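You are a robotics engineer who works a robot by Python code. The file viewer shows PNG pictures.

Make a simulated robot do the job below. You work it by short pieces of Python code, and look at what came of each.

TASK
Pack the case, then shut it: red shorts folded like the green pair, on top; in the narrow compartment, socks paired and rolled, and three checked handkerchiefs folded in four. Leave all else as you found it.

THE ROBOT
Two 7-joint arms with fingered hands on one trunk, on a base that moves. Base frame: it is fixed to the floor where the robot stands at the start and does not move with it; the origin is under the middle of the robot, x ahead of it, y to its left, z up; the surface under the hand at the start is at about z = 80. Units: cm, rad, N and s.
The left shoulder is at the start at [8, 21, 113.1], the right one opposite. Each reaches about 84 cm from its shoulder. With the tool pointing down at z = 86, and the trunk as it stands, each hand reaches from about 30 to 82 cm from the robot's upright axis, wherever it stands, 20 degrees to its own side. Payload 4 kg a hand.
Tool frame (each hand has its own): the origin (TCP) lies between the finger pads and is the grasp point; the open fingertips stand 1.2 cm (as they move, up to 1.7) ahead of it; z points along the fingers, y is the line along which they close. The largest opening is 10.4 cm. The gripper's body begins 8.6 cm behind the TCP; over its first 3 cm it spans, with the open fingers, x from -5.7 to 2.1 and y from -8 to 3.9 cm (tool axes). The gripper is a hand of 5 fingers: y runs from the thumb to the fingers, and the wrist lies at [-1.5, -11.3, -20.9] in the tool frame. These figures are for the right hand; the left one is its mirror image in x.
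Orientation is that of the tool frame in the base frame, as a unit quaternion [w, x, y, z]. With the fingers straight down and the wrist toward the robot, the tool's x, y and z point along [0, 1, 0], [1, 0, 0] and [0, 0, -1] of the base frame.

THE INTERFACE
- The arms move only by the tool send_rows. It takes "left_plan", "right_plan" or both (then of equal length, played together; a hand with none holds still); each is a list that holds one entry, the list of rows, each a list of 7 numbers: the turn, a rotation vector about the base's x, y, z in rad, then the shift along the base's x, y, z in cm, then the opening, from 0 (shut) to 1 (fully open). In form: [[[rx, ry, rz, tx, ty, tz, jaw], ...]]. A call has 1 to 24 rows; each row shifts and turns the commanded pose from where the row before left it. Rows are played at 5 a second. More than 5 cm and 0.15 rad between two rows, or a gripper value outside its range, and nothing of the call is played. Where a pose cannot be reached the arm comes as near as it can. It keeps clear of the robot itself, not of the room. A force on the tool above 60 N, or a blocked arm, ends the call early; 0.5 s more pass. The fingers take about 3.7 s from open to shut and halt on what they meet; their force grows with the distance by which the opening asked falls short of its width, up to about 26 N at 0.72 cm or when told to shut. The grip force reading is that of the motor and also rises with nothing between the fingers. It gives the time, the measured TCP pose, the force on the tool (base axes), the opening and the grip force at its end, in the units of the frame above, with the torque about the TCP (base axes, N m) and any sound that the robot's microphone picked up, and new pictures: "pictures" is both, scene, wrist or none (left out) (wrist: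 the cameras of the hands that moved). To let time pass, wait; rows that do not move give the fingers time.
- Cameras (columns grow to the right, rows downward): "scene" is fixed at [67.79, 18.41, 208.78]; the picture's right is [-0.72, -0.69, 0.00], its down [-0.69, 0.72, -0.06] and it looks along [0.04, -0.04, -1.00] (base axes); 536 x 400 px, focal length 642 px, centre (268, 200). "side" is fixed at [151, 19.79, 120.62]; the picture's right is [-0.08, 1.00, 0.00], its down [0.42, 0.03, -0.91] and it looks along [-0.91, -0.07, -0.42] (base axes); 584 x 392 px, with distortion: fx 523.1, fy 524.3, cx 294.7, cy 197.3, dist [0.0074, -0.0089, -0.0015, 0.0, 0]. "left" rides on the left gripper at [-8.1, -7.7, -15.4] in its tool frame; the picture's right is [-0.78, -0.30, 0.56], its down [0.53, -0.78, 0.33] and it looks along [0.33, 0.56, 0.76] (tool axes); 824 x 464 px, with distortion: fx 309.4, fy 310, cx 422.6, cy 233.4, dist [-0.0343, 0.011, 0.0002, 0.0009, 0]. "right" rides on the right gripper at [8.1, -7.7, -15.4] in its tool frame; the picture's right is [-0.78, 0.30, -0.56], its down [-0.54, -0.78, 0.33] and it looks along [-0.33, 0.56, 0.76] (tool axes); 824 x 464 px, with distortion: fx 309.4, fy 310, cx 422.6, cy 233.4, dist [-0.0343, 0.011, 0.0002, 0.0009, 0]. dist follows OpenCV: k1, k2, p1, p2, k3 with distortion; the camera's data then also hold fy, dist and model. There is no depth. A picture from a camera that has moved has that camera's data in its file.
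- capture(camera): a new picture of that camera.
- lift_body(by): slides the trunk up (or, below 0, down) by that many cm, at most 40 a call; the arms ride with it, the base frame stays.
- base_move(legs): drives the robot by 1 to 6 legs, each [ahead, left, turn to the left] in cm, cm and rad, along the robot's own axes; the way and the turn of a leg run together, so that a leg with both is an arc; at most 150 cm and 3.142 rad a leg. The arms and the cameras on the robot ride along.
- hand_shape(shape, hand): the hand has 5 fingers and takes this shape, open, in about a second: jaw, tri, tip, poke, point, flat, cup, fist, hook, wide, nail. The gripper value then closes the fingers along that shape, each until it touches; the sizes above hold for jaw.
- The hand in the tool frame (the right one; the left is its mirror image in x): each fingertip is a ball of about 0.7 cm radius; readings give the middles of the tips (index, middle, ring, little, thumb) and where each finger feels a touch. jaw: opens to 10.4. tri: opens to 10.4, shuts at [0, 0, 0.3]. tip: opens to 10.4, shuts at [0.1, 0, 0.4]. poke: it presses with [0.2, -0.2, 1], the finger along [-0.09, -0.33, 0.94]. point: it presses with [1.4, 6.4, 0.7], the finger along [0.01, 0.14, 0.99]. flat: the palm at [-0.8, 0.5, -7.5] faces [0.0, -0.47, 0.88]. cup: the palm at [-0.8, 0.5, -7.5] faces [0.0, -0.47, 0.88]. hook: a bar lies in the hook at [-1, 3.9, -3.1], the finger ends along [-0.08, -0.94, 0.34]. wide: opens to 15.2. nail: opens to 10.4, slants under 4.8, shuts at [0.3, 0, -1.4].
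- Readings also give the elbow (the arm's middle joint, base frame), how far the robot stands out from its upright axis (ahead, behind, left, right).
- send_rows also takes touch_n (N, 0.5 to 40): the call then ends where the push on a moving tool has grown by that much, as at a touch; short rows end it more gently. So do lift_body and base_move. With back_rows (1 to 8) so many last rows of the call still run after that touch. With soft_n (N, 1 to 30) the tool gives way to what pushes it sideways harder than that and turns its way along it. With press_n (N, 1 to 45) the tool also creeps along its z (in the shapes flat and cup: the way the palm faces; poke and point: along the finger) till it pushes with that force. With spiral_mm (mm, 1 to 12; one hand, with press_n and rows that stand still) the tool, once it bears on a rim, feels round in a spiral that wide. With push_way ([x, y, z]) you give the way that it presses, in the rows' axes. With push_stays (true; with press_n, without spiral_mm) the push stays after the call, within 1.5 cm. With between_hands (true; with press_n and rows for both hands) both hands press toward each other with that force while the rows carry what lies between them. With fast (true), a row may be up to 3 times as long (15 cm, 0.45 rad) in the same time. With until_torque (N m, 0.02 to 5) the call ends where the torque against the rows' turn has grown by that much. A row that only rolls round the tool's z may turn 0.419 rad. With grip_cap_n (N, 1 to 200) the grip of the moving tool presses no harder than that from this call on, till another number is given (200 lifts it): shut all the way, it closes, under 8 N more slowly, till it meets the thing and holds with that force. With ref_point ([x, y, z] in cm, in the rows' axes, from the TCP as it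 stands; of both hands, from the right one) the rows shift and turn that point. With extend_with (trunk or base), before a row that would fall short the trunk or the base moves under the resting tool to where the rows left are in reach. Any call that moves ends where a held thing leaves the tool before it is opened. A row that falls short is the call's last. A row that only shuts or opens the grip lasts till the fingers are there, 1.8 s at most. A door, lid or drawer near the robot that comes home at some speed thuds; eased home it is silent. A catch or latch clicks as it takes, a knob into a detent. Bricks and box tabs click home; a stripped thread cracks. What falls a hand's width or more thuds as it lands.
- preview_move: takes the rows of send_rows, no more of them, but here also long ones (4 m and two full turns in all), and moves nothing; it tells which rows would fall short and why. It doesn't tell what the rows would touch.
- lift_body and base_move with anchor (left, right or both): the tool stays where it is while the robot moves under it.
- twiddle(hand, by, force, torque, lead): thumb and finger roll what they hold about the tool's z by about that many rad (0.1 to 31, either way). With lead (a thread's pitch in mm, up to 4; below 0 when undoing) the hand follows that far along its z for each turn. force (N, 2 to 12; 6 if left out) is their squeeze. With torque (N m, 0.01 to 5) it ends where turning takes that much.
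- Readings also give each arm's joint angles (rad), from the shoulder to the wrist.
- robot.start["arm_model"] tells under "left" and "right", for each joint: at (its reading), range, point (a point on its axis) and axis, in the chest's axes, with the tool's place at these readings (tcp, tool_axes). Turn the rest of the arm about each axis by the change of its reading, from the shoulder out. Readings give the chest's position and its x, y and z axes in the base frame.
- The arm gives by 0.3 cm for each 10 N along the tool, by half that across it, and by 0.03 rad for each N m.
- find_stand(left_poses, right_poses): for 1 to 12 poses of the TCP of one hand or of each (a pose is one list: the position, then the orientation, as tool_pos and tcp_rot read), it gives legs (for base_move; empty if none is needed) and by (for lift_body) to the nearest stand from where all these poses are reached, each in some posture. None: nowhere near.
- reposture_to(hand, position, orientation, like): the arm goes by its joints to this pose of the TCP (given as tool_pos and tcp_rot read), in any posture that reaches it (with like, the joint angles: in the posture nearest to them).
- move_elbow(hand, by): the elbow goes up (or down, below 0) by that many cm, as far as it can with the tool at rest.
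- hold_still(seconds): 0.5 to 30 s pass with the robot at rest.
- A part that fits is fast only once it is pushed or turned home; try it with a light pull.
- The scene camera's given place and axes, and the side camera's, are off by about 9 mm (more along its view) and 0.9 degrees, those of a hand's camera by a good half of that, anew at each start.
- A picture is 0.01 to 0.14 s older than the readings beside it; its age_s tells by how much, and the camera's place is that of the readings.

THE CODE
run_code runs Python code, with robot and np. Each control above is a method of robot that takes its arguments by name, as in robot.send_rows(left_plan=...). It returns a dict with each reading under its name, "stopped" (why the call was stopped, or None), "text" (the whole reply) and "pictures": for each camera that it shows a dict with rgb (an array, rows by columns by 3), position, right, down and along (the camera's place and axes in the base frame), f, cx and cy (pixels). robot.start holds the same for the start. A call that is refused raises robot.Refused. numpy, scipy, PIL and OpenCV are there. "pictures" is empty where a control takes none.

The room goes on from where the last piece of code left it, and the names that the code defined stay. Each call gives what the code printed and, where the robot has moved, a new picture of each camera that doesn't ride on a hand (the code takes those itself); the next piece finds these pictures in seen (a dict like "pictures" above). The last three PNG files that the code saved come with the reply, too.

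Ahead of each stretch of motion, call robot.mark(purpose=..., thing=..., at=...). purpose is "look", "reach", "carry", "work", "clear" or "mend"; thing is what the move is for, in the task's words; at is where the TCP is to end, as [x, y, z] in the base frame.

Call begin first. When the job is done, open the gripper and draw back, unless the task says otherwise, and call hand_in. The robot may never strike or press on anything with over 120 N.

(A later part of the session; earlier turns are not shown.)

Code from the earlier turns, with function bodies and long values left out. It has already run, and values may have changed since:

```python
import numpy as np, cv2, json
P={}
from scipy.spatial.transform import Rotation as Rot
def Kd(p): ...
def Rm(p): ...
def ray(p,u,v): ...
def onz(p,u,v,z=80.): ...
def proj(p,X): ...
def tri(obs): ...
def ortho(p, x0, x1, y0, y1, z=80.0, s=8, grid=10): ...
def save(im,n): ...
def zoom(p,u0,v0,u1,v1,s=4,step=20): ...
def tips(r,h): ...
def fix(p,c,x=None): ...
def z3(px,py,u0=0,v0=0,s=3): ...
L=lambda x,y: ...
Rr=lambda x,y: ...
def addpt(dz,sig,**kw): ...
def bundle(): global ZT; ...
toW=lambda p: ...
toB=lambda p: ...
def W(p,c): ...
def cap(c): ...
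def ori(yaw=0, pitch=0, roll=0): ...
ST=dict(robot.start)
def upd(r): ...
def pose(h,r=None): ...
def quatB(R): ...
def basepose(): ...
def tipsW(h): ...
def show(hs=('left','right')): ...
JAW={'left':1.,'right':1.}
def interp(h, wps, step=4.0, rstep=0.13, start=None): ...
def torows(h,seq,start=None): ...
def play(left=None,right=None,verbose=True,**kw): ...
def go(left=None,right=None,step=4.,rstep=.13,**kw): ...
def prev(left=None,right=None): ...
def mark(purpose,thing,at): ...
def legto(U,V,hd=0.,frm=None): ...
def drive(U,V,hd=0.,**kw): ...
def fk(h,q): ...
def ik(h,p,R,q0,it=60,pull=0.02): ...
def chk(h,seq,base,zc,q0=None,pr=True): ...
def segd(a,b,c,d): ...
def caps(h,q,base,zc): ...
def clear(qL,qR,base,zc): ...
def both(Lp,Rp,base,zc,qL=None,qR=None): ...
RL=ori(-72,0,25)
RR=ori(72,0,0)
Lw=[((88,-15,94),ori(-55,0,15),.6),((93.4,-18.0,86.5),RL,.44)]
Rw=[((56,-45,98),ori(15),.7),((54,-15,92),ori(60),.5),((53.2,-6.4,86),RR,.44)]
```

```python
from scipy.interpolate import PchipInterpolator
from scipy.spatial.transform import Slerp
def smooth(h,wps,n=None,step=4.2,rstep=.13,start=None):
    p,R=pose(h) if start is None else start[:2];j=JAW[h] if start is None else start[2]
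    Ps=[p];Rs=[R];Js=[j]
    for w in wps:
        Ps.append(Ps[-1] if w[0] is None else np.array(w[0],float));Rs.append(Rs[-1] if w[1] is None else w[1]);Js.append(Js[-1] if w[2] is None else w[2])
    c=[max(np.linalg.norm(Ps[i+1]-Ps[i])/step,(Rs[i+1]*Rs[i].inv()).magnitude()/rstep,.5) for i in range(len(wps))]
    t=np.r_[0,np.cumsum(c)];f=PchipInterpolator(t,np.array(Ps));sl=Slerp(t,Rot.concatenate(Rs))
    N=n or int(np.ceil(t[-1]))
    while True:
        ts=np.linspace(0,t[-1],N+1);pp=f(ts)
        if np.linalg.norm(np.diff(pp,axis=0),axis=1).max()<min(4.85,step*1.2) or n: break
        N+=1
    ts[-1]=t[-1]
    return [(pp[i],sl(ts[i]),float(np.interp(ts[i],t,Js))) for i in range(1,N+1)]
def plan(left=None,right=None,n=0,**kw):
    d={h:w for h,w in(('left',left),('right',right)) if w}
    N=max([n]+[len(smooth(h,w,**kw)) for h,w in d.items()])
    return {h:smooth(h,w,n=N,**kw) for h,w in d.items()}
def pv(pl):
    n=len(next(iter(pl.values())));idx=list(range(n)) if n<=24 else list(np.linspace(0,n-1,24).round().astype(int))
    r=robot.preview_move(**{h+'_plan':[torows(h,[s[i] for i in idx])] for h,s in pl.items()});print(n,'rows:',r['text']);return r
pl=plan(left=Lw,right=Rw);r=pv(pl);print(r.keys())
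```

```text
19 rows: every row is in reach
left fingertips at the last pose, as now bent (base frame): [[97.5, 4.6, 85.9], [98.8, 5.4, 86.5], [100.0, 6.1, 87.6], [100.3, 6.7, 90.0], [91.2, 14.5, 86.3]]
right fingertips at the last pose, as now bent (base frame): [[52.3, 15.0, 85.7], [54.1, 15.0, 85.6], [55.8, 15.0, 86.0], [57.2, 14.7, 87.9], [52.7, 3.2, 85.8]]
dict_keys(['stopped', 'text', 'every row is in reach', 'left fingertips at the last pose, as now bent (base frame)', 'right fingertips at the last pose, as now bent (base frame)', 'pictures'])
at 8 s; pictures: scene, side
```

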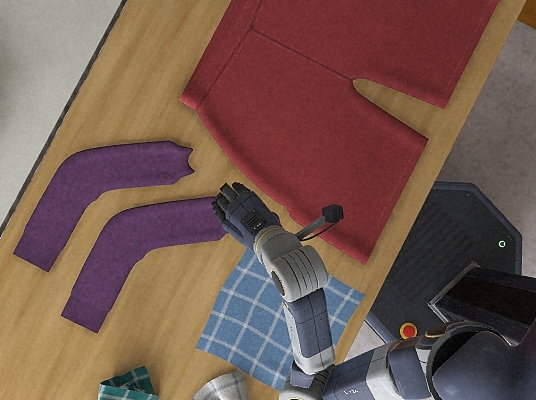

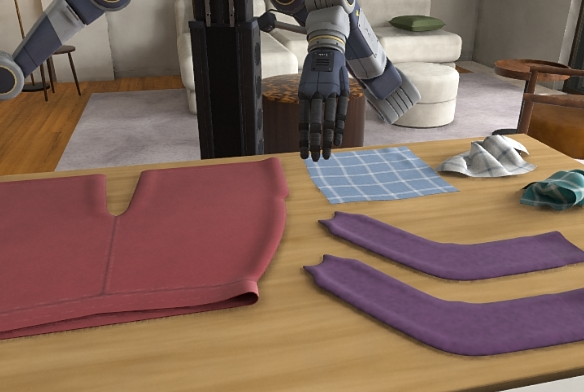

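```python
r=play(**pl)
for h in('left','right'): print(h,ST[h+'_fingertips'],tipsW(h).round(2).tolist())
def pics(n='a.png'):
    global pL,pR,pS,pD
    pL=cap('left');pR=cap('right');pS=cap('scene');pD=cap('side')
    save(np.vstack([np.hstack([pL['rgb'],pR['rgb']]),np.hstack([cv2.resize(pS['rgb'],(824,615),interpolation=cv2.INTER_CUBIC),np.pad(cv2.resize(pD['rgb'],(824,553),interpolation=cv2.INTER_CUBIC),((0,62),(0,0),(0,0)))])]),n)
pics()
```

```text
| left joints allow a turn about the tool's z of: [1.047, -1.222] | right joints allow a turn about the tool's z of: [1.396, -2.094]
left p [ 93.36 -17.93  86.48] y [ 0.31 -0.95  0.01] z [ 0.4   0.13 -0.91] open 4.66 grip 0.0 F [0.6 0.6 1.7] elb [61. 10. 99.] q [ 0.61  1.1  -1.08  1.14  0.98 -1.   -0.72]
right p [53.19 -6.29 85.96] y [0.31 0.95 0.  ] z [ 0.  0. -1.] open 4.66 grip 0.0 F [ 1.2  0.3 -2.2] elb [ 45. -45.  96.] q [-0.11  0.98 -1.29  1.73  0.96 -1.24  0.05]
base [ 21.443 -15.3    -0.344] chest z 113.67 t 12.7 stopped None
left [[-0.65, 2.98, 0.4], [1.05, 3.03, 0.46], [2.7, 2.93, 0.03], [4.35, 3.13, -1.25], [-0.04, -3.14, 0.25]] [[93.88, -20.9, 85.86], [95.39, -20.46, 86.52], [96.6, -19.96, 87.61], [97.57, -19.84, 89.46], [92.46, -14.93, 86.22]]
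right [[0.54, 2.95, 0.39], [-1.09, 2.98, 0.36], [-2.73, 2.99, 0.11], [-4.17, 3.35, -1.21], [-0.02, -3.04, 0.3]] [[53.59, -3.31, 85.58], [55.15, -3.79, 85.61], [56.71, -4.29, 85.86], [58.19, -4.39, 87.18], [52.27, -9.18, 85.65]]
at 13 s; pictures: scene, side, a.png
```

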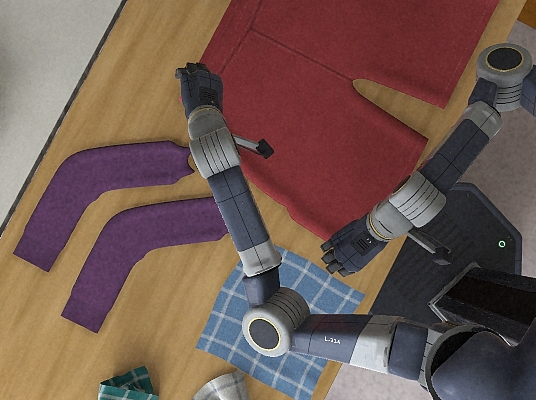

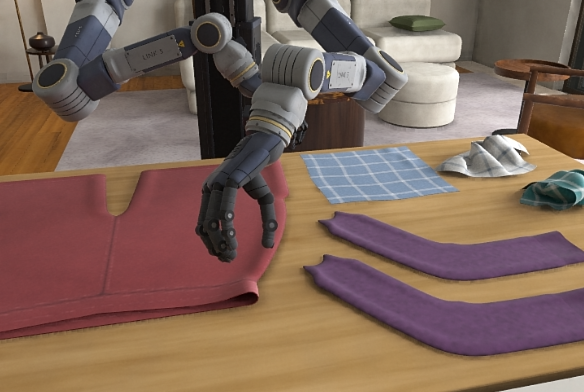

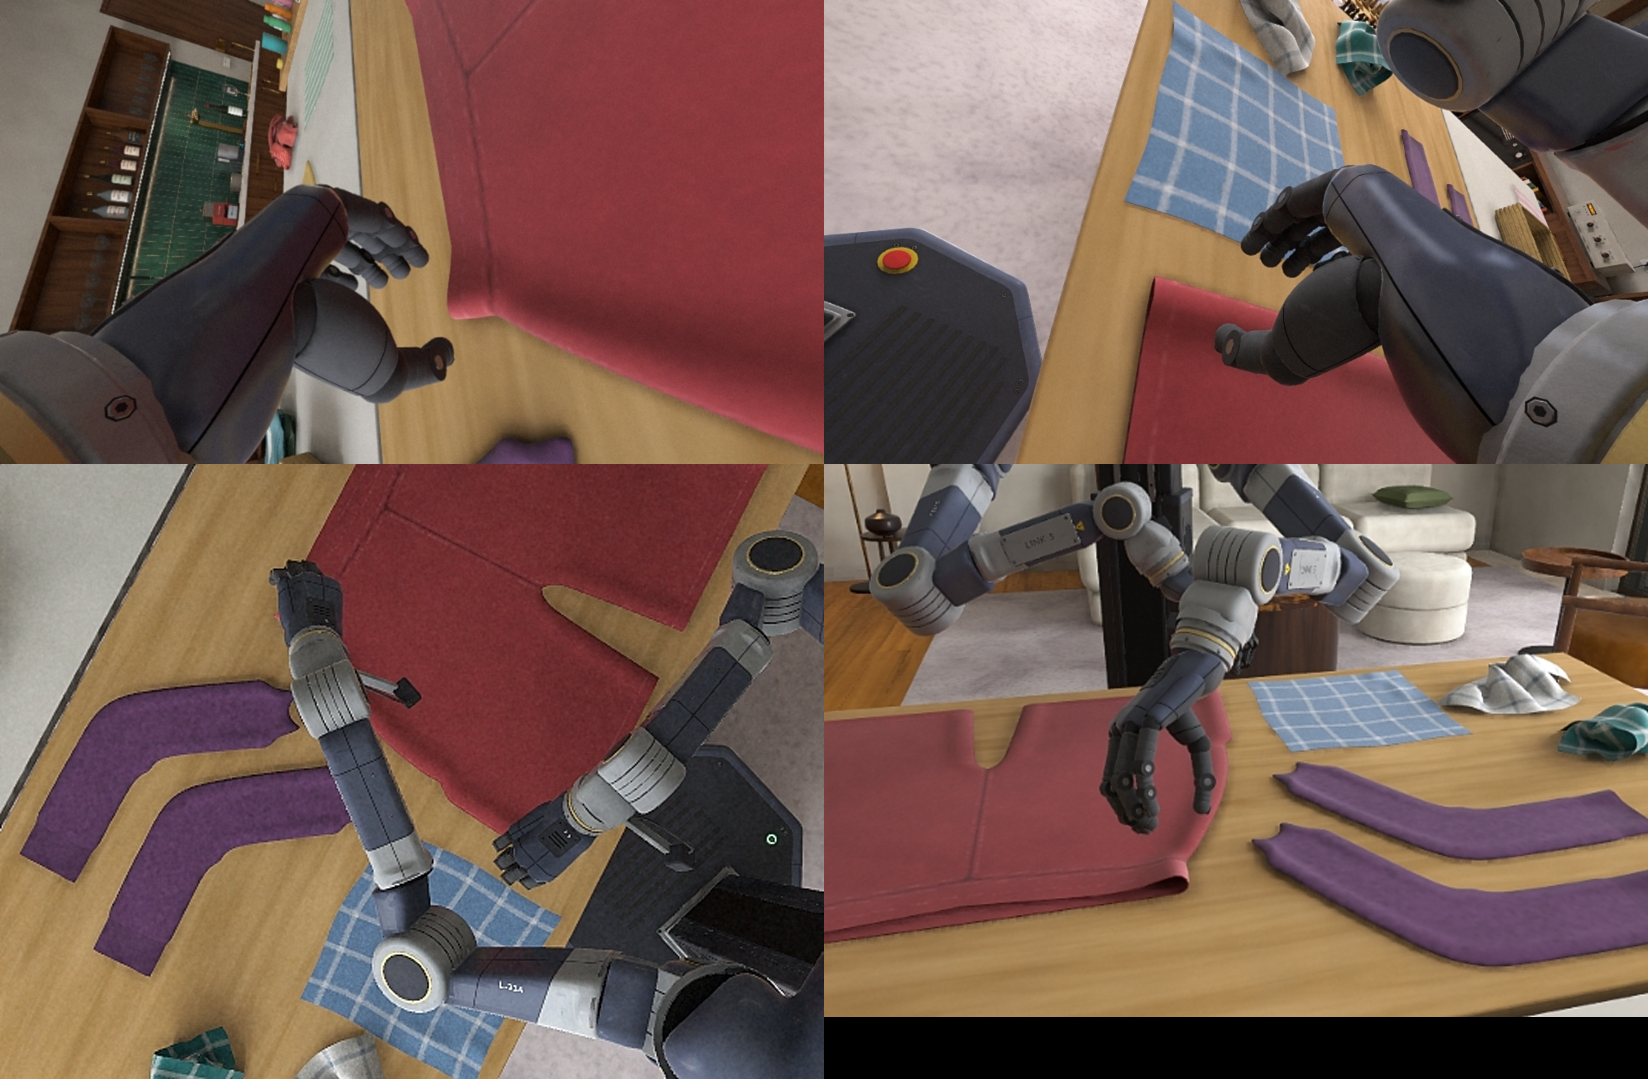

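```python
def dots(p,X,col=(0,255,0),im=None,s=1):
    im=(cv2.resize(p['rgb'],None,fx=s,fy=s,interpolation=cv2.INTER_CUBIC) if im is None else im).copy()
    for u,v in proj(p,X):
        if abs(u)<5000: cv2.circle(im,(int((u+.5)*s),int((v+.5)*s)),4,col,1)
    return im
def land(h,z=80.3):
    T=tipsW(h)[[0,1,2,4]].copy();T[:,2]=z;return T
save(np.vstack([dots(pL,land('left'),s=2)[300:900,500:1400],dots(pR,land('right'),s=2)[300:900,400:1300]]),'a.png')
print(tri([(pL,447,303),(W(P['side'],'side'),*z3(760,878))]))
print(onz(pR,331,277,81),onz(pL,449,317,81.2))
```

```text
(array([ 96.86016259, -18.00844675,  81.95161515]), [array([0.3, 3.3]), array([-2. ,  0.1])])
[49.16819151 -5.31032109 81.        ] [ 97.82731019 -17.29709287  81.2       ]
at 13 s; pictures: a.png
```

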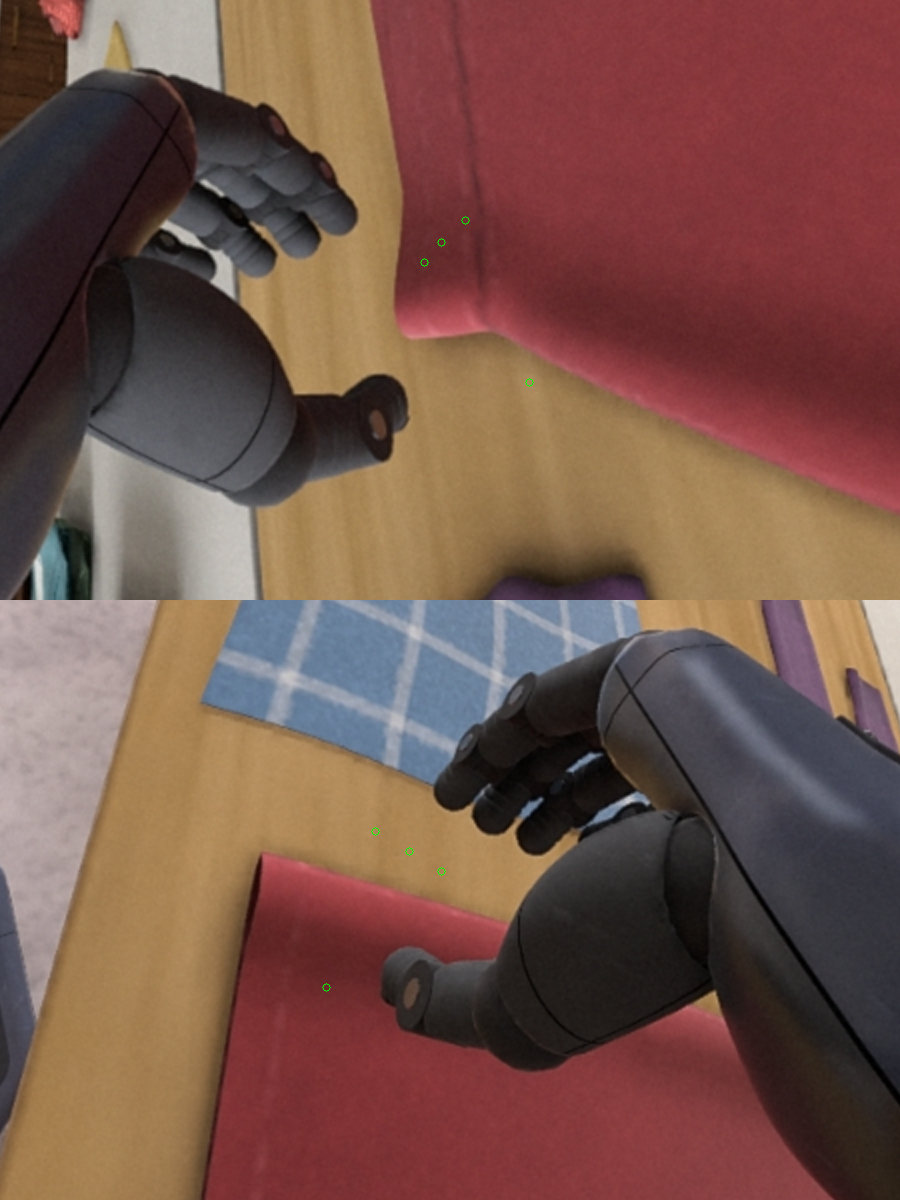

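```python
RL=ori(-74,5,25);RR=ori(74,-2,0)
mark('reach','red shorts, left edge',(53.2,-6.4,81.2))
r=go(left=[((94.2,-17.9,82.4),RL,None,2),((94.2,-17.9,81.5),RL,None,2)],right=[((53.0,-6.3,82.2),RR,None,2),((53.0,-6.3,81.4),RR,None,2)])
r=go(left=[(None,None,None,3)],right=[(None,None,None,3)],press_n=4)
for h in('left','right'): print(h,tipsW(h).round(2).tolist())
pics()
```

```text
| left_touch: [-, -, -, -, [-0.36, -3.44, 1.21]] | left joints allow a turn about the tool's z of: [1.047, -0.873] | right joints allow a turn about the tool's z of: [1.571, -1.92]
left p [ 94.13 -17.95  81.54] y [ 0.27 -0.96  0.08] z [ 0.43  0.04 -0.9 ] open 4.51 grip 0.0 F [-0.4  0.4  1.8] elb [59. 10. 96.] q [ 0.62  1.   -1.06  1.05  1.05 -0.85 -0.92]
right p [53.06 -6.4  81.46] y [ 0.27  0.96 -0.04] z [-0.01 -0.04 -1.  ] open 4.66 grip 0.1 F [ 0.2 -0.8  0. ] elb [ 44. -45.  95.] q [-0.11  0.93 -1.36  1.65  0.94 -1.18 -0.02]
base [ 21.443 -15.3    -0.344] chest z 113.6 t 14.5 stopped None
| left_mean force: [-0.42, 0.08, 2.98] | left_touch: [-, -, -, -, [-0.32, -3.53, 1.22]] | right_mean force: [-0.48, 0.05, 2.21] | right_touch: [[0.98, 3.05, 1.21], -, -, -, -] | left joints allow a turn about the tool's z of: [1.047, -0.873] | right joints allow a turn about the tool's z of: [1.571, -1.92]
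left p [ 94.11 -17.96  81.5 ] y [ 0.27 -0.96  0.08] z [ 0.43  0.04 -0.9 ] open 4.56 grip 0.1 F [-0.   0.3  3.2] elb [59. 10. 96.] q [ 0.61  1.   -1.06  1.04  1.05 -0.85 -0.92]
right p [53.01 -6.38 81.24] y [ 0.27  0.96 -0.03] z [-0.01 -0.03 -1.  ] open 4.68 grip 0.1 F [-0.9 -0.2  7. ] elb [ 44. -45.  94.] q [-0.1   0.92 -1.36  1.65  0.94 -1.17 -0.03]
base [ 21.434 -15.298  -0.344] chest z 113.62 t 15.6 stopped None
left [[94.53, -20.98, 81.1], [96.03, -20.56, 81.77], [97.25, -20.02, 82.85], [98.18, -19.81, 84.72], [93.38, -15.01, 81.09]]
right [[53.19, -3.36, 80.75], [54.86, -3.82, 80.79], [56.45, -4.25, 81.04], [57.94, -4.26, 82.35], [52.2, -9.32, 81.03]]
at 16 s; pictures: scene, side, a.png
```

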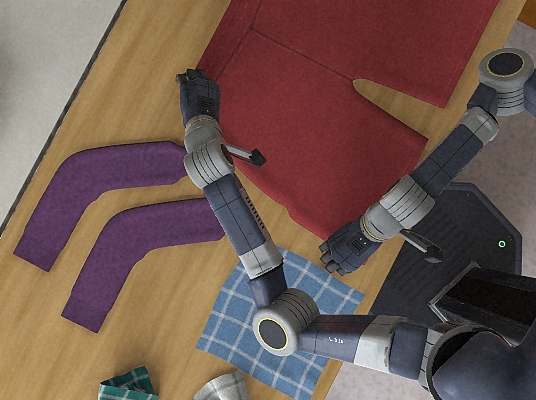

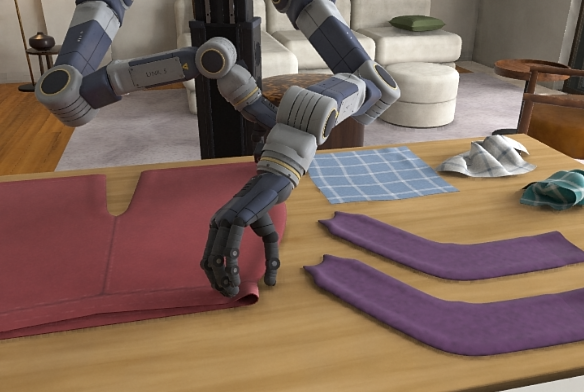

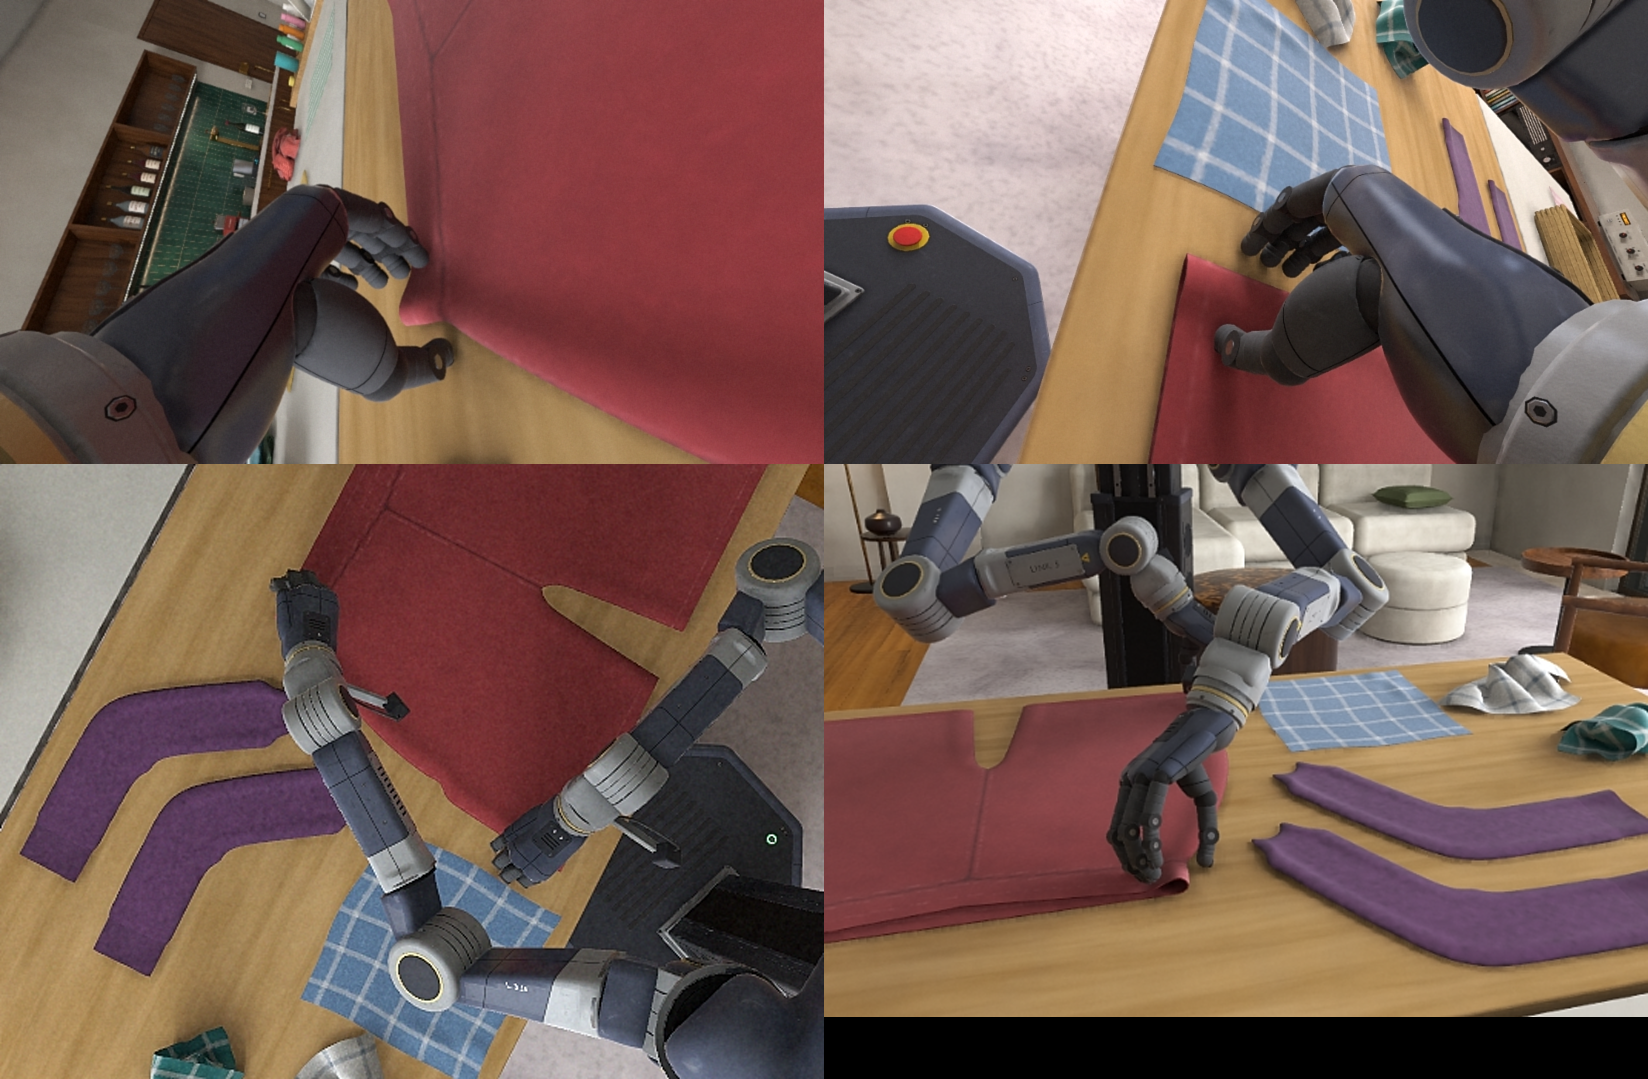

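```python
mark('work','red shorts, pinch the left edge',(52.7,-7.6,81.2))
pl_,_=pose('left');pr_,_=pose('right')
r=go(left=[(pl_+[.33,-1.15,0],None,0.,8),(None,None,0.,3)],right=[(pr_+[-.33,-1.15,0],None,0.,8),(None,None,0.,3)],press_n=3)
for h in('left','right'): print(h,ST[h+'_fingertips'])
pics()
```

```text
| left_mean force: [-1.4, 2.11, 4.02] | right_mean force: [1.13, 1.27, 4.02] | left joints allow a turn about the tool's z of: [1.047, -1.047] | right joints allow a turn about the tool's z of: [1.571, -1.92]
left p [ 94.35 -19.11  81.49] y [ 0.27 -0.96  0.08] z [ 0.43  0.04 -0.9 ] open 0.55 grip 26.0 F [-0.7  2.5  2.9] elb [60.  9. 96.] q [ 0.58  1.   -1.05  1.02  1.05 -0.84 -0.91]
right p [52.7  -7.69 81.3 ] y [ 0.27  0.96 -0.04] z [-0.01 -0.04 -1.  ] open 0.0 grip 25.9 F [ 2.2 -0.6  4.7] elb [ 44. -46.  94.] q [-0.06  0.91 -1.38  1.69  0.93 -1.19 -0.04]
base [ 21.443 -15.3    -0.344] chest z 113.6 t 18.3 stopped None
left [[-0.28, 1.29, 0.53], [1.11, 0.91, 0.26], [2.72, 0.42, -0.03], [4.35, 0.56, -1.23], [-0.07, -0.04, -0.1]]
right [[0.64, 0.17, 0.44], [-1.04, 0.26, 0.36], [-2.75, -0.02, 0.04], [-4.33, 0.12, -1.18], [-0.21, -0.23, 0.24]]
at 19 s; pictures: scene, side, a.png
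```

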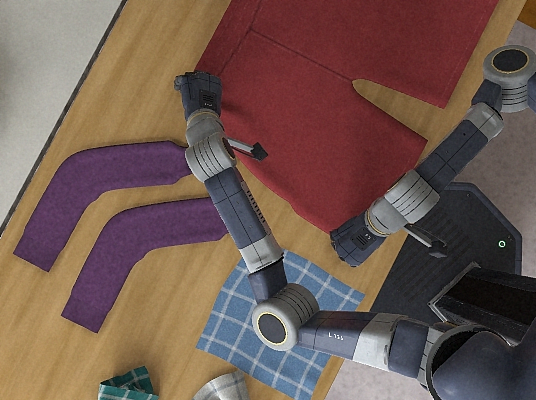

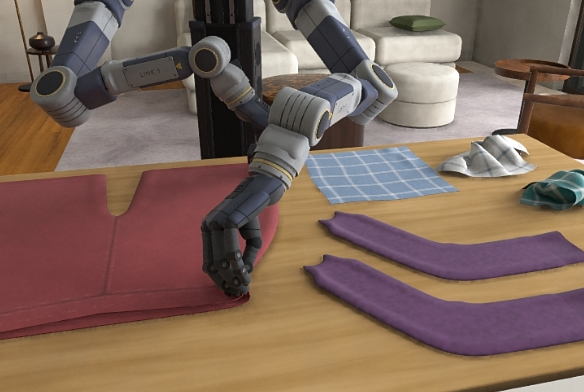

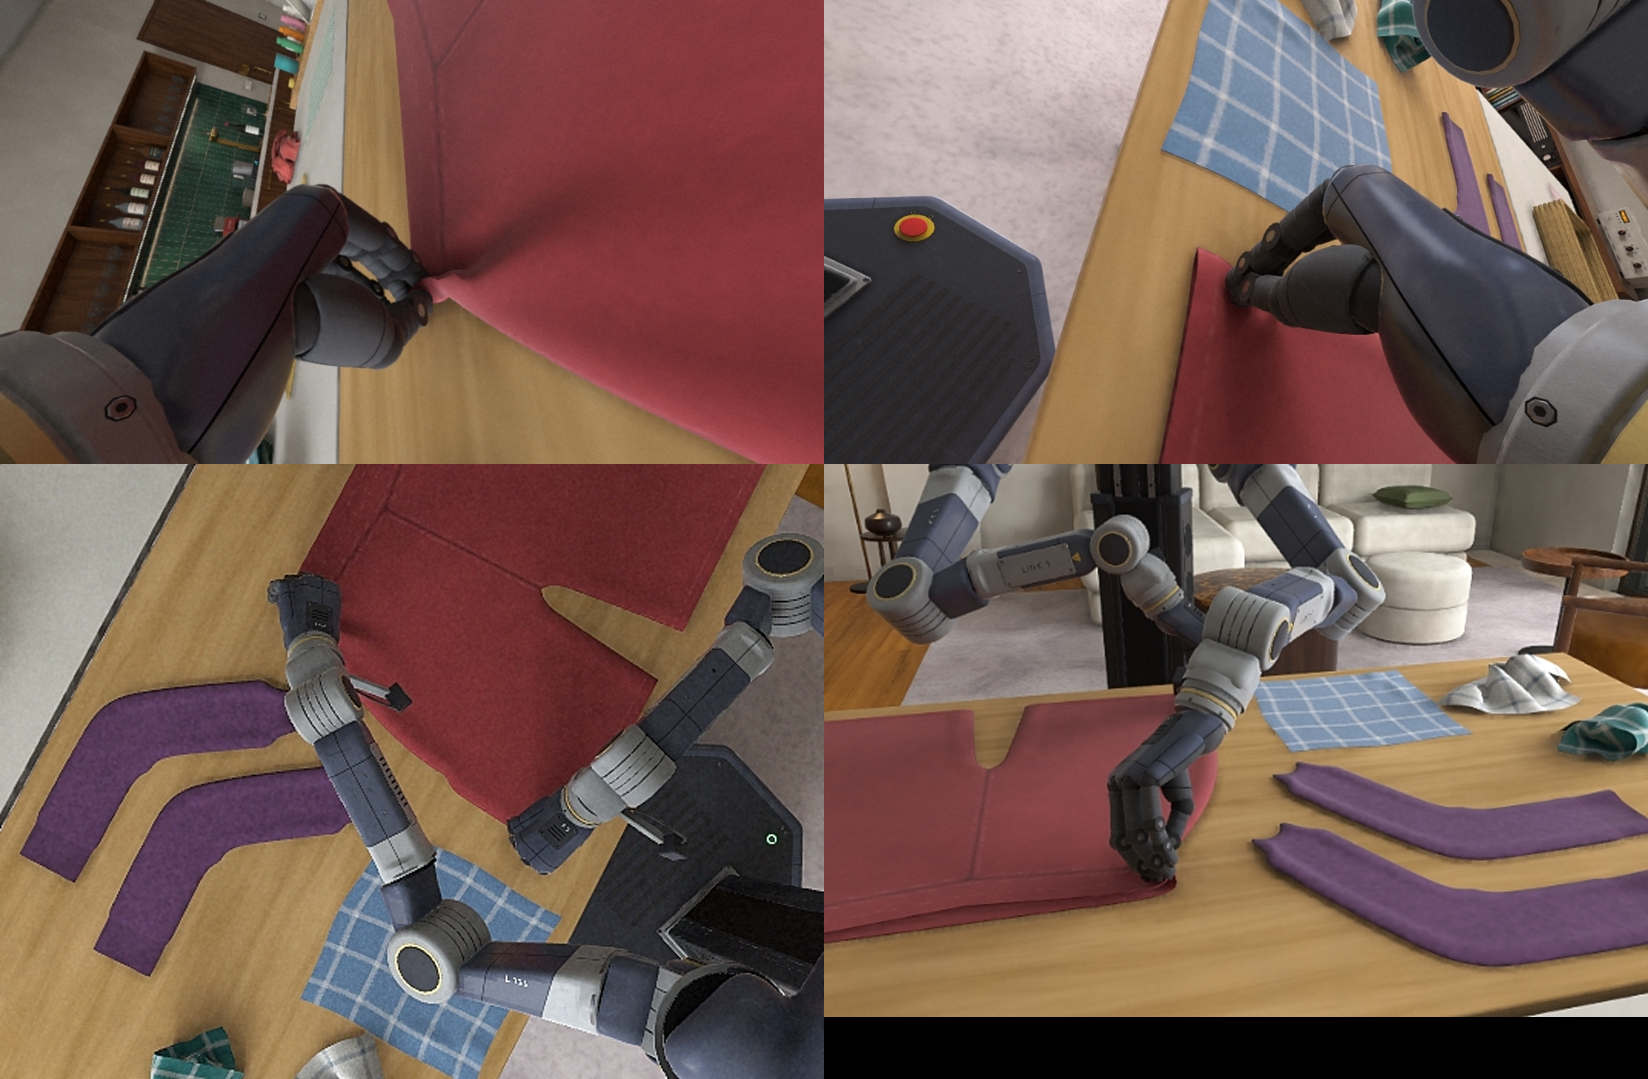

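```python
mark('work','red shorts, fold leg onto leg',(53,-66,83))
r=go(left=[((94.4,-19.8,84.2),None,None,4)],right=[((52.8,-9.0,86),None,None,4)])
pics()
```

```text
| left joints allow a turn about the tool's z of: [1.047, -1.222] | right joints allow a turn about the tool's z of: [1.396, -2.618]
left p [ 94.48 -19.81  84.19] y [ 0.27 -0.96  0.08] z [ 0.43  0.04 -0.9 ] open 0.12 grip 26.3 F [0.2 0.  0.4] elb [60.  9. 97.] q [ 0.57  1.05 -1.03  1.04  1.04 -0.89 -0.86]
right p [52.76 -8.97 85.79] y [ 0.27  0.96 -0.04] z [-0.01 -0.04 -1.  ] open 0.0 grip 5.1 F [-0.2  1.7 -1.8] elb [ 45. -47.  96.] q [-0.04  0.98 -1.3   1.76  1.01 -1.3  -0.01]
base [ 21.434 -15.298  -0.344] chest z 113.6 t 19.9 stopped None
at 21 s; pictures: scene, side, a.png
```

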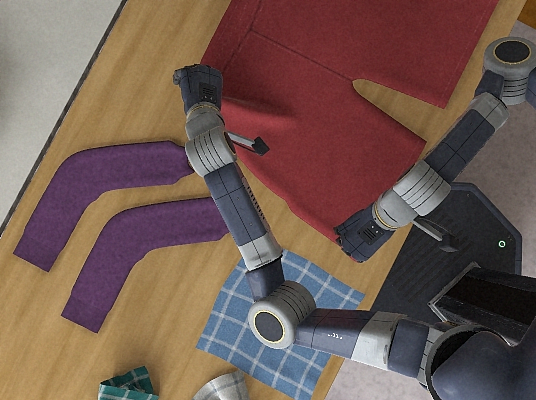

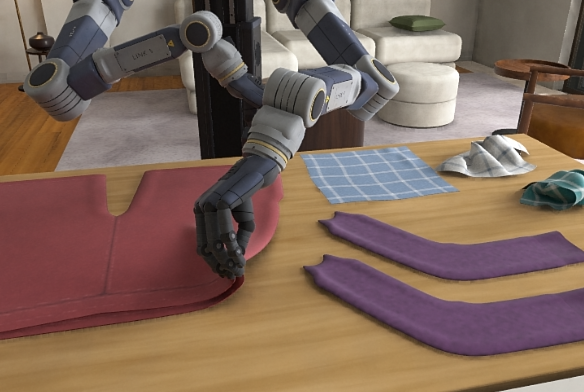

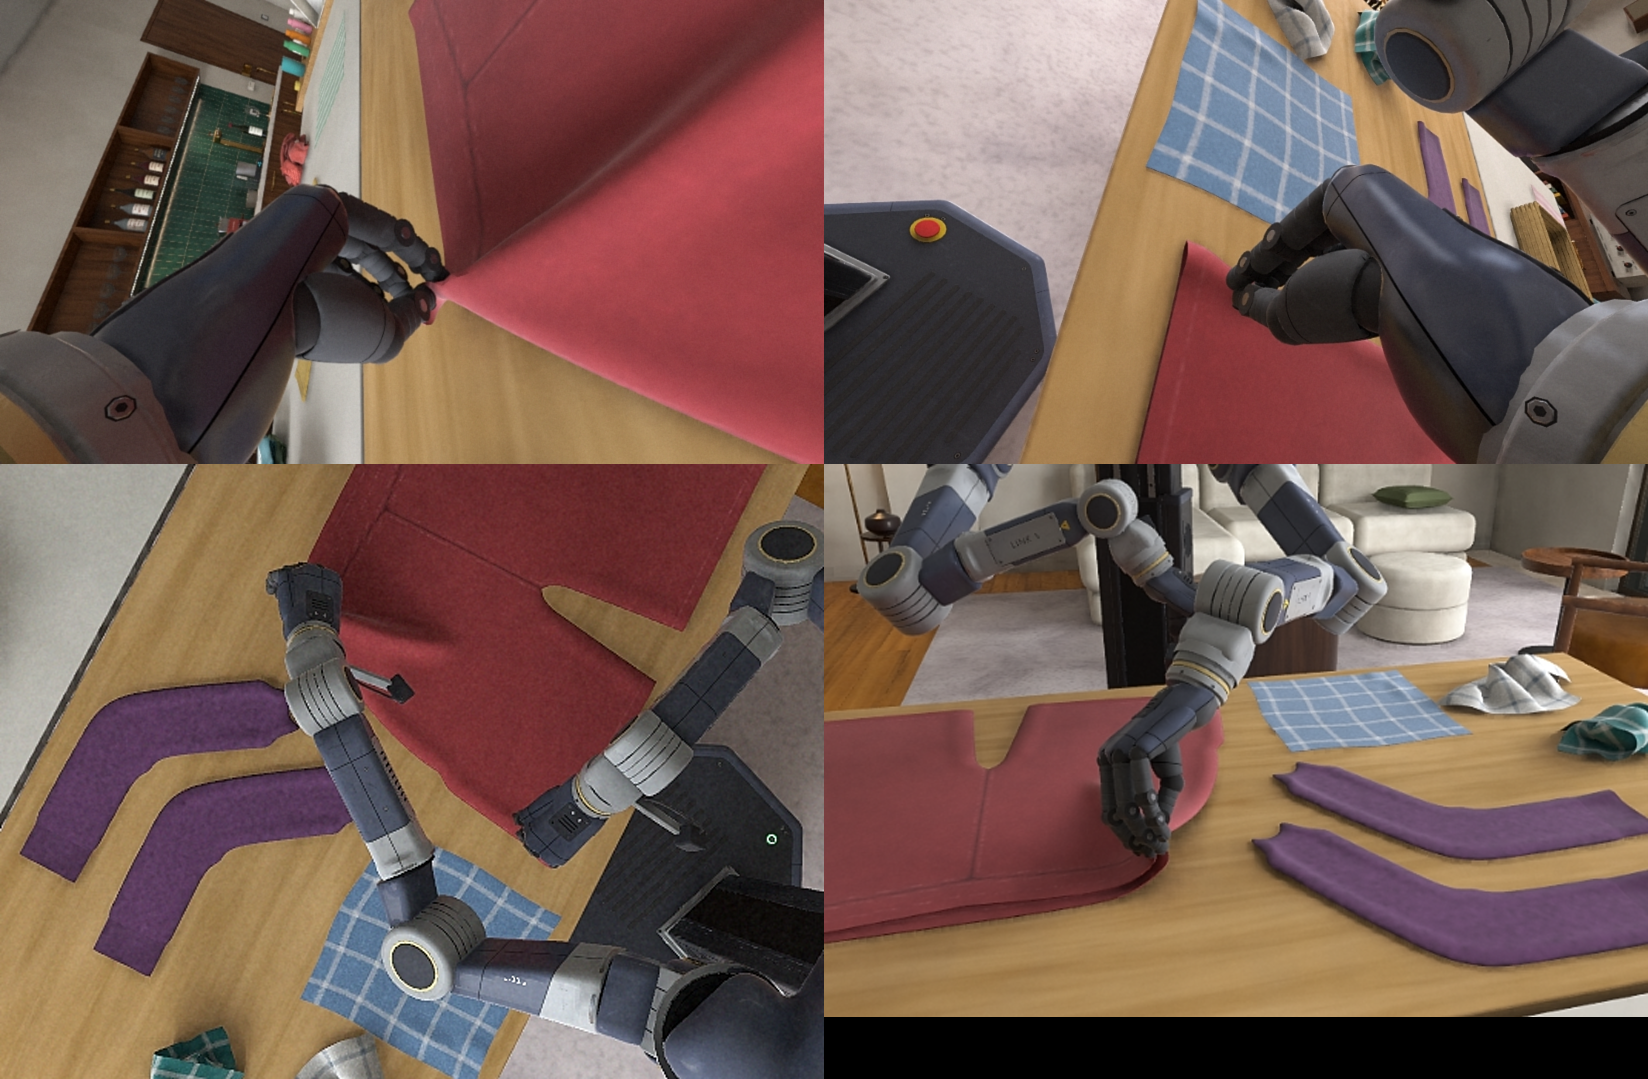

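```python
pl=plan(left=[((94.5,-22.5,88.5),None,None),((94.5,-27,92.5),None,None)],right=[((53,-15.5,94.5),None,None),((53.2,-25,102),ori(76,8,0),None)],n=12)
r=play(**pl);pics()
```

```text
| left joints allow a turn about the tool's z of: [0.873, -2.443] | right joints allow a turn about the tool's z of: [2.443, -2.269]
left p [ 94.53 -27.06  92.56] y [ 0.27 -0.96  0.08] z [ 0.43  0.04 -0.9 ] open 0.12 grip 25.7 F [-0.1  1.   0.4] elb [ 64.   5. 103.] q [ 0.39  1.25 -1.01  0.98  1.02 -0.98 -0.67]
right p [ 53.23 -25.04 101.99] y [0.24 0.96 0.14] z [ 0.03  0.13 -0.99] open 0.0 grip 3.2 F [-0.6  1.2 -1. ] elb [ 40. -57.  99.] q [ 0.4   1.13 -0.85  1.96  1.59 -1.62 -0.27]
base [ 21.443 -15.3    -0.344] chest z 113.58 t 24.7 stopped None
at 26 s; pictures: scene, side, a.png
```

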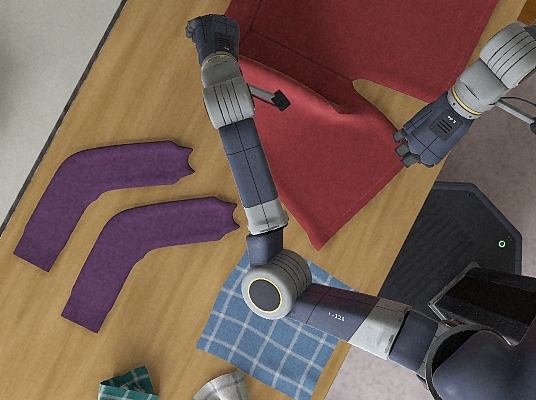

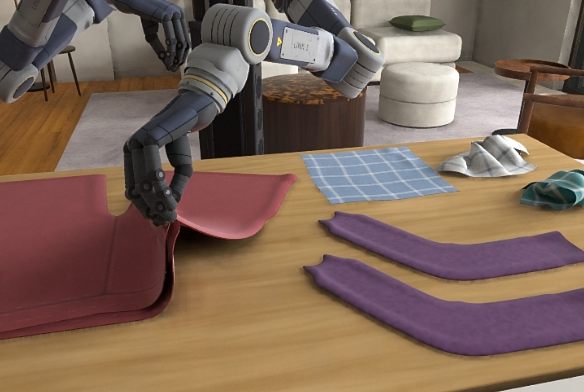

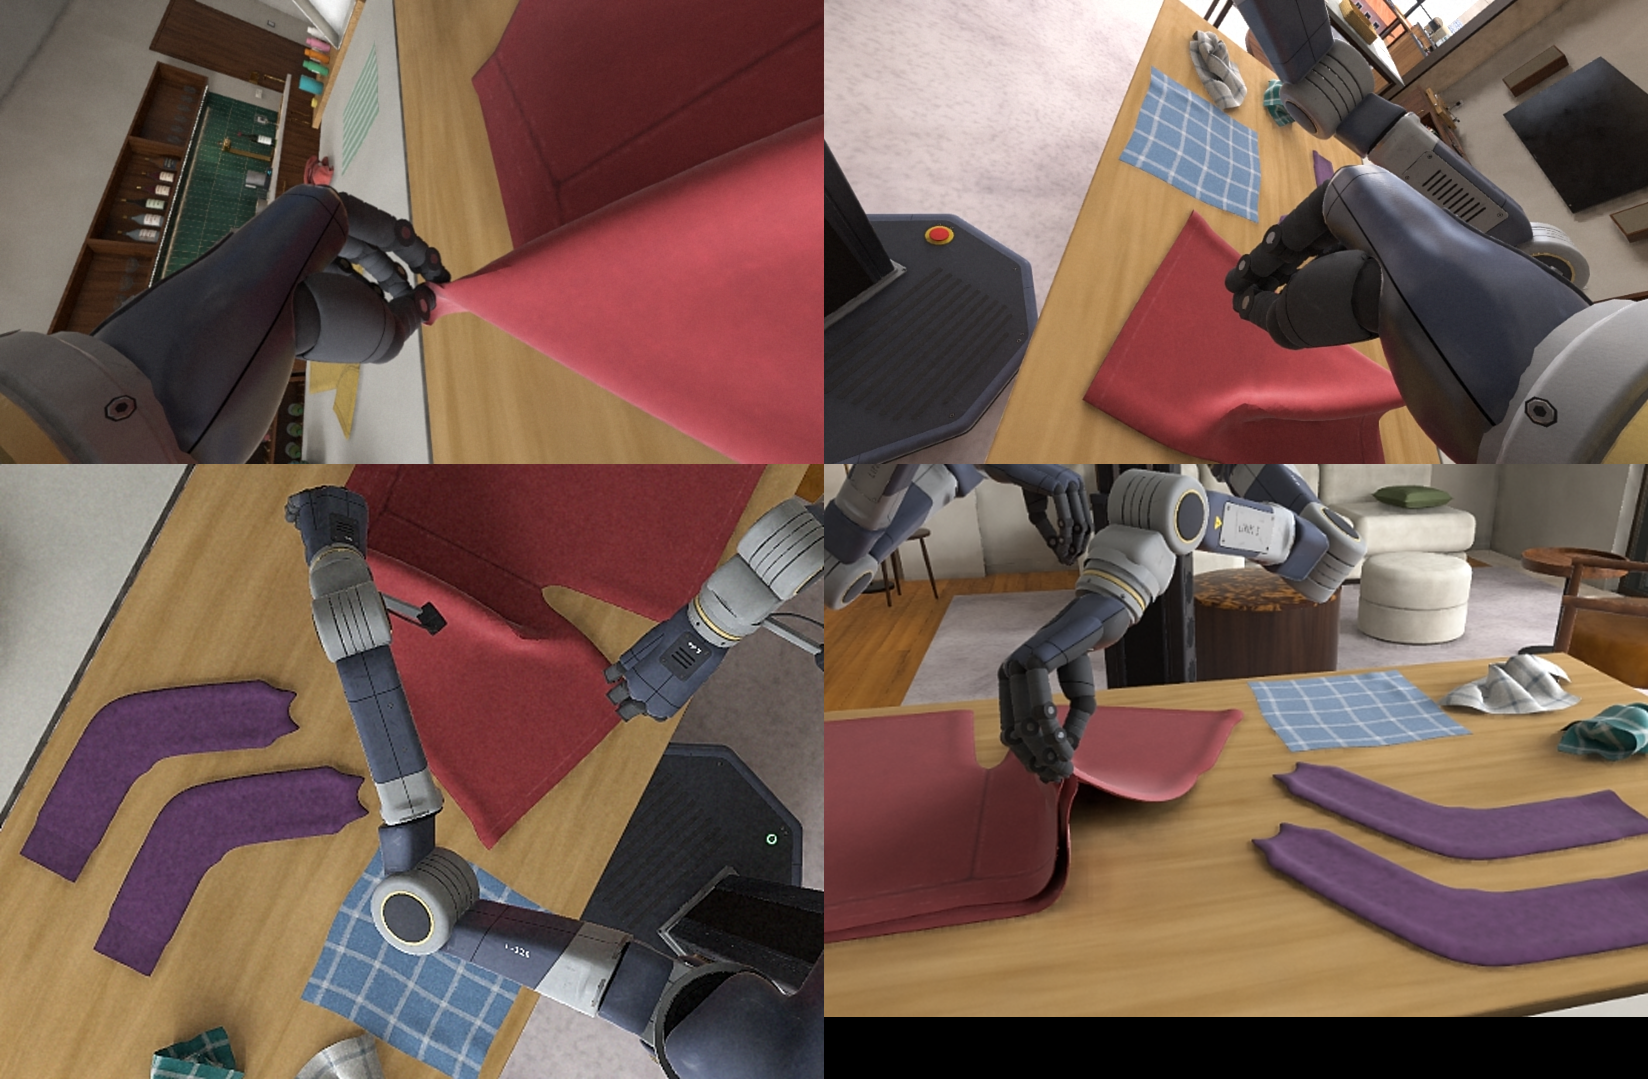

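```python
HIST=[]
_pics=pics
def pics(n='a.png'):
    _pics(n);HIST.append(dict(L=pL,R=pR,S=pS,D=pD,st=dict(ST)))
save(np.hstack([ortho(pS,40,100,-45,10,z=80.7,s=14),ortho(pR,40,100,-45,10,z=80.7,s=14)]),'a.png')
save(np.hstack([zoom(pD,150,150,320,260,5,20),zoom(pR,310,190,480,300,5,20)]),'b.png')
print(tri([(pS,318,249.5),(pR,369,211),(pD,296,176)]))
print(ST['right_fingertips'],ST['left_fingertips'])
```

```text
(array([58.60559901, -3.60292104, 80.40115492]), [array([0.4, 0. ]), array([ 0.5, -0.2]), array([0. , 0.3])])
[[0.73, 0.14, 0.44], [-1.15, 0.33, 0.45], [-2.72, 0.39, 0.0], [-4.25, 0.45, -1.21], [-0.2, -0.56, 0.21]] [[-1.41, 0.82, 0.43], [1.11, 0.68, 0.39], [2.71, 0.27, -0.07], [4.31, 0.44, -1.18], [-0.15, 0.08, -0.08]]
at 26 s; pictures: a.png, b.png
```

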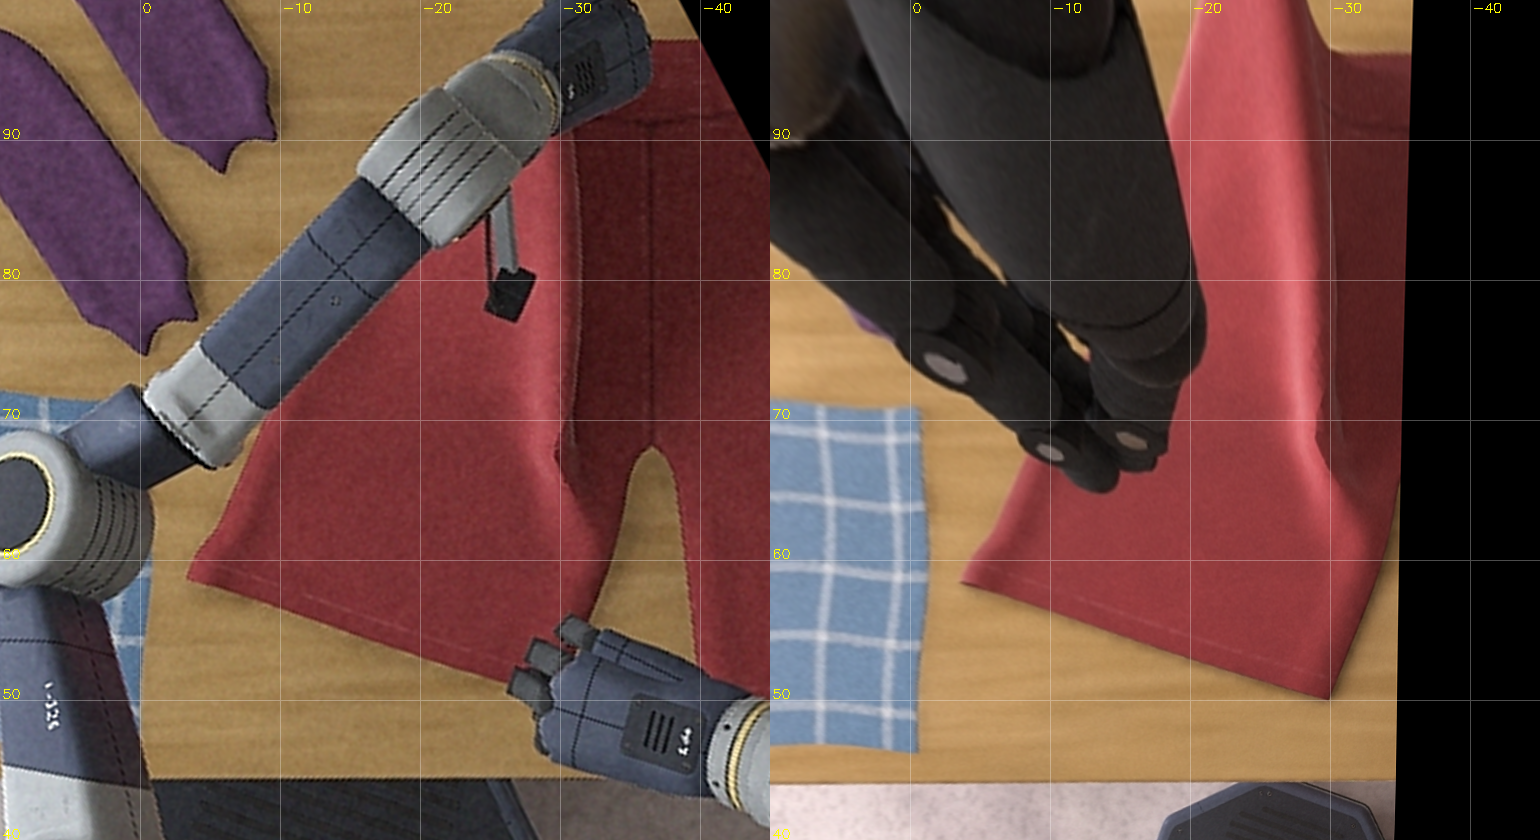

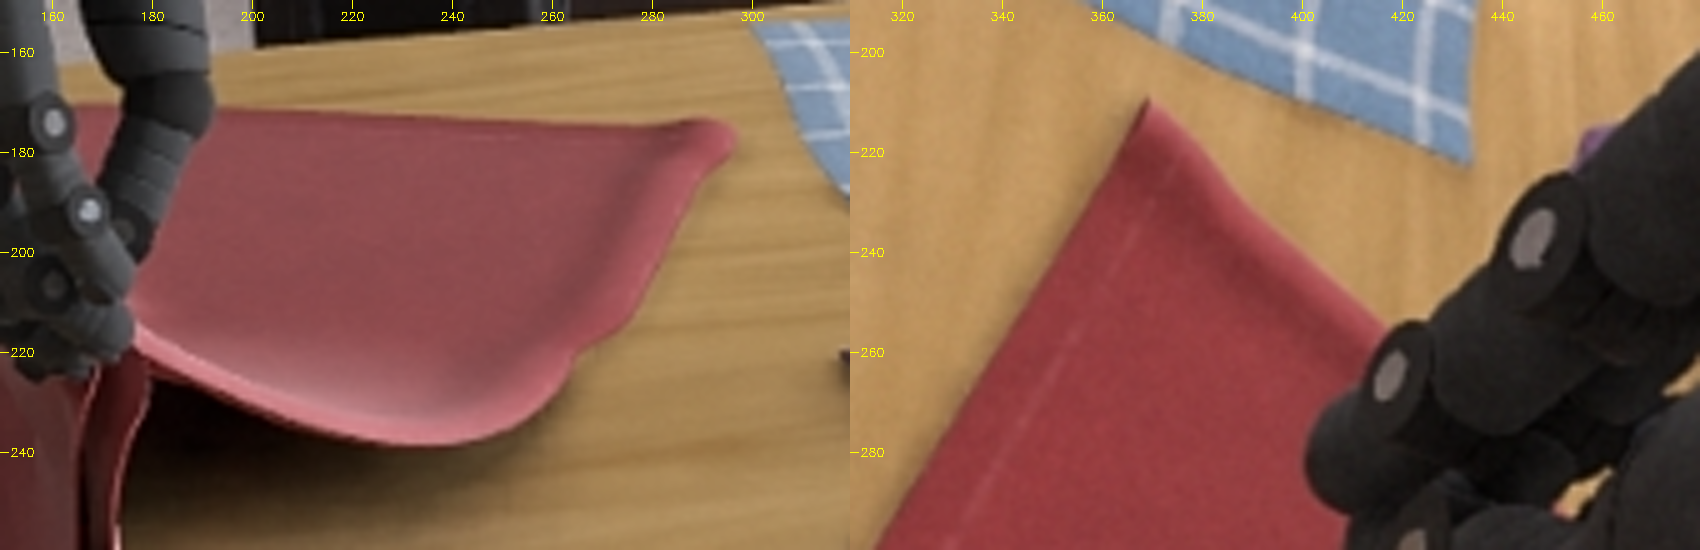

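```python
mark('mend','red shorts, hem corner',(60.6,-7.1,81.2))
RR=ori(64,0,0)
pl=plan(right=[((57,-15,93),RR,.5),((60.6,-7.1,85),RR,.66),((60.6,-7.1,81.45),RR,.66)],n=11)
pl['right']+=[pl['right'][-1]]
r=play(**pl)
r=go(right=[(None,None,None,3)],press_n=5)
print(tipsW('right').round(2).tolist())
pr_,_=pose('right');nrm=np.array([np.cos(np.radians(64)),np.sin(np.radians(64)),0])
h1=cap('right');d1=cap('side')
r=go(right=[(pr_-nrm*.6,None,.25,7),(None,None,None,1)],press_n=5)
h2=cap('right');d2=cap('side')
save(np.vstack([np.hstack([zoom(h,320,170,520,400,4,0) for h in(h1,h2)]),np.hstack([zoom(d,200,110,400,230,4,0) for d in(d1,d2)])]),'a.png')
```

```text
| right joints allow a turn about the tool's z of: [1.571, -1.396]
right p [60.54 -7.   81.49] y [0.44 0.9  0.  ] z [ 0.  0. -1.] open 6.86 grip 0.1 F [ 1.6 -0.7 -0.5] elb [ 45. -45.  95.] q [-0.13  0.95 -1.26  1.48  0.92 -1.11 -0.01]
base [ 21.443 -15.3    -0.344] chest z 113.57 t 29.3 stopped None
| left_mean force: [0.31, 0.37, 0.29] | right_mean force: [0.55, 0.34, 2.93] | right joints allow a turn about the tool's z of: [1.571, -1.571]
right p [60.56 -6.95 81.2 ] y [ 0.44  0.9  -0.  ] z [-0. -0. -1.] open 6.89 grip 0.0 F [-0.5  0.8  7.8] elb [ 45. -45.  95.] q [-0.14  0.95 -1.27  1.47  0.92 -1.11 -0.02]
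base [ 21.446 -15.291  -0.344] chest z 113.59 t 30.2 stopped None
[[61.88, -3.07, 80.77], [63.35, -3.73, 80.72], [64.95, -4.45, 81.21], [66.23, -4.81, 82.49], [58.65, -10.78, 80.99]]
| right joints allow a turn about the tool's z of: [1.571, -1.571]
right p [60.4  -7.52 81.11] y [0.44 0.9  0.01] z [ 0.    0.01 -1.  ] open 1.9 grip 3.4 F [ 1.8 -0.7  4.5] elb [ 44. -45.  95.] q [-0.11  0.93 -1.27  1.49  0.91 -1.11 -0.03]
base [ 21.443 -15.3    -0.344] chest z 113.57 t 34.9 stopped None
at 35 s; pictures: scene, side, a.png
```

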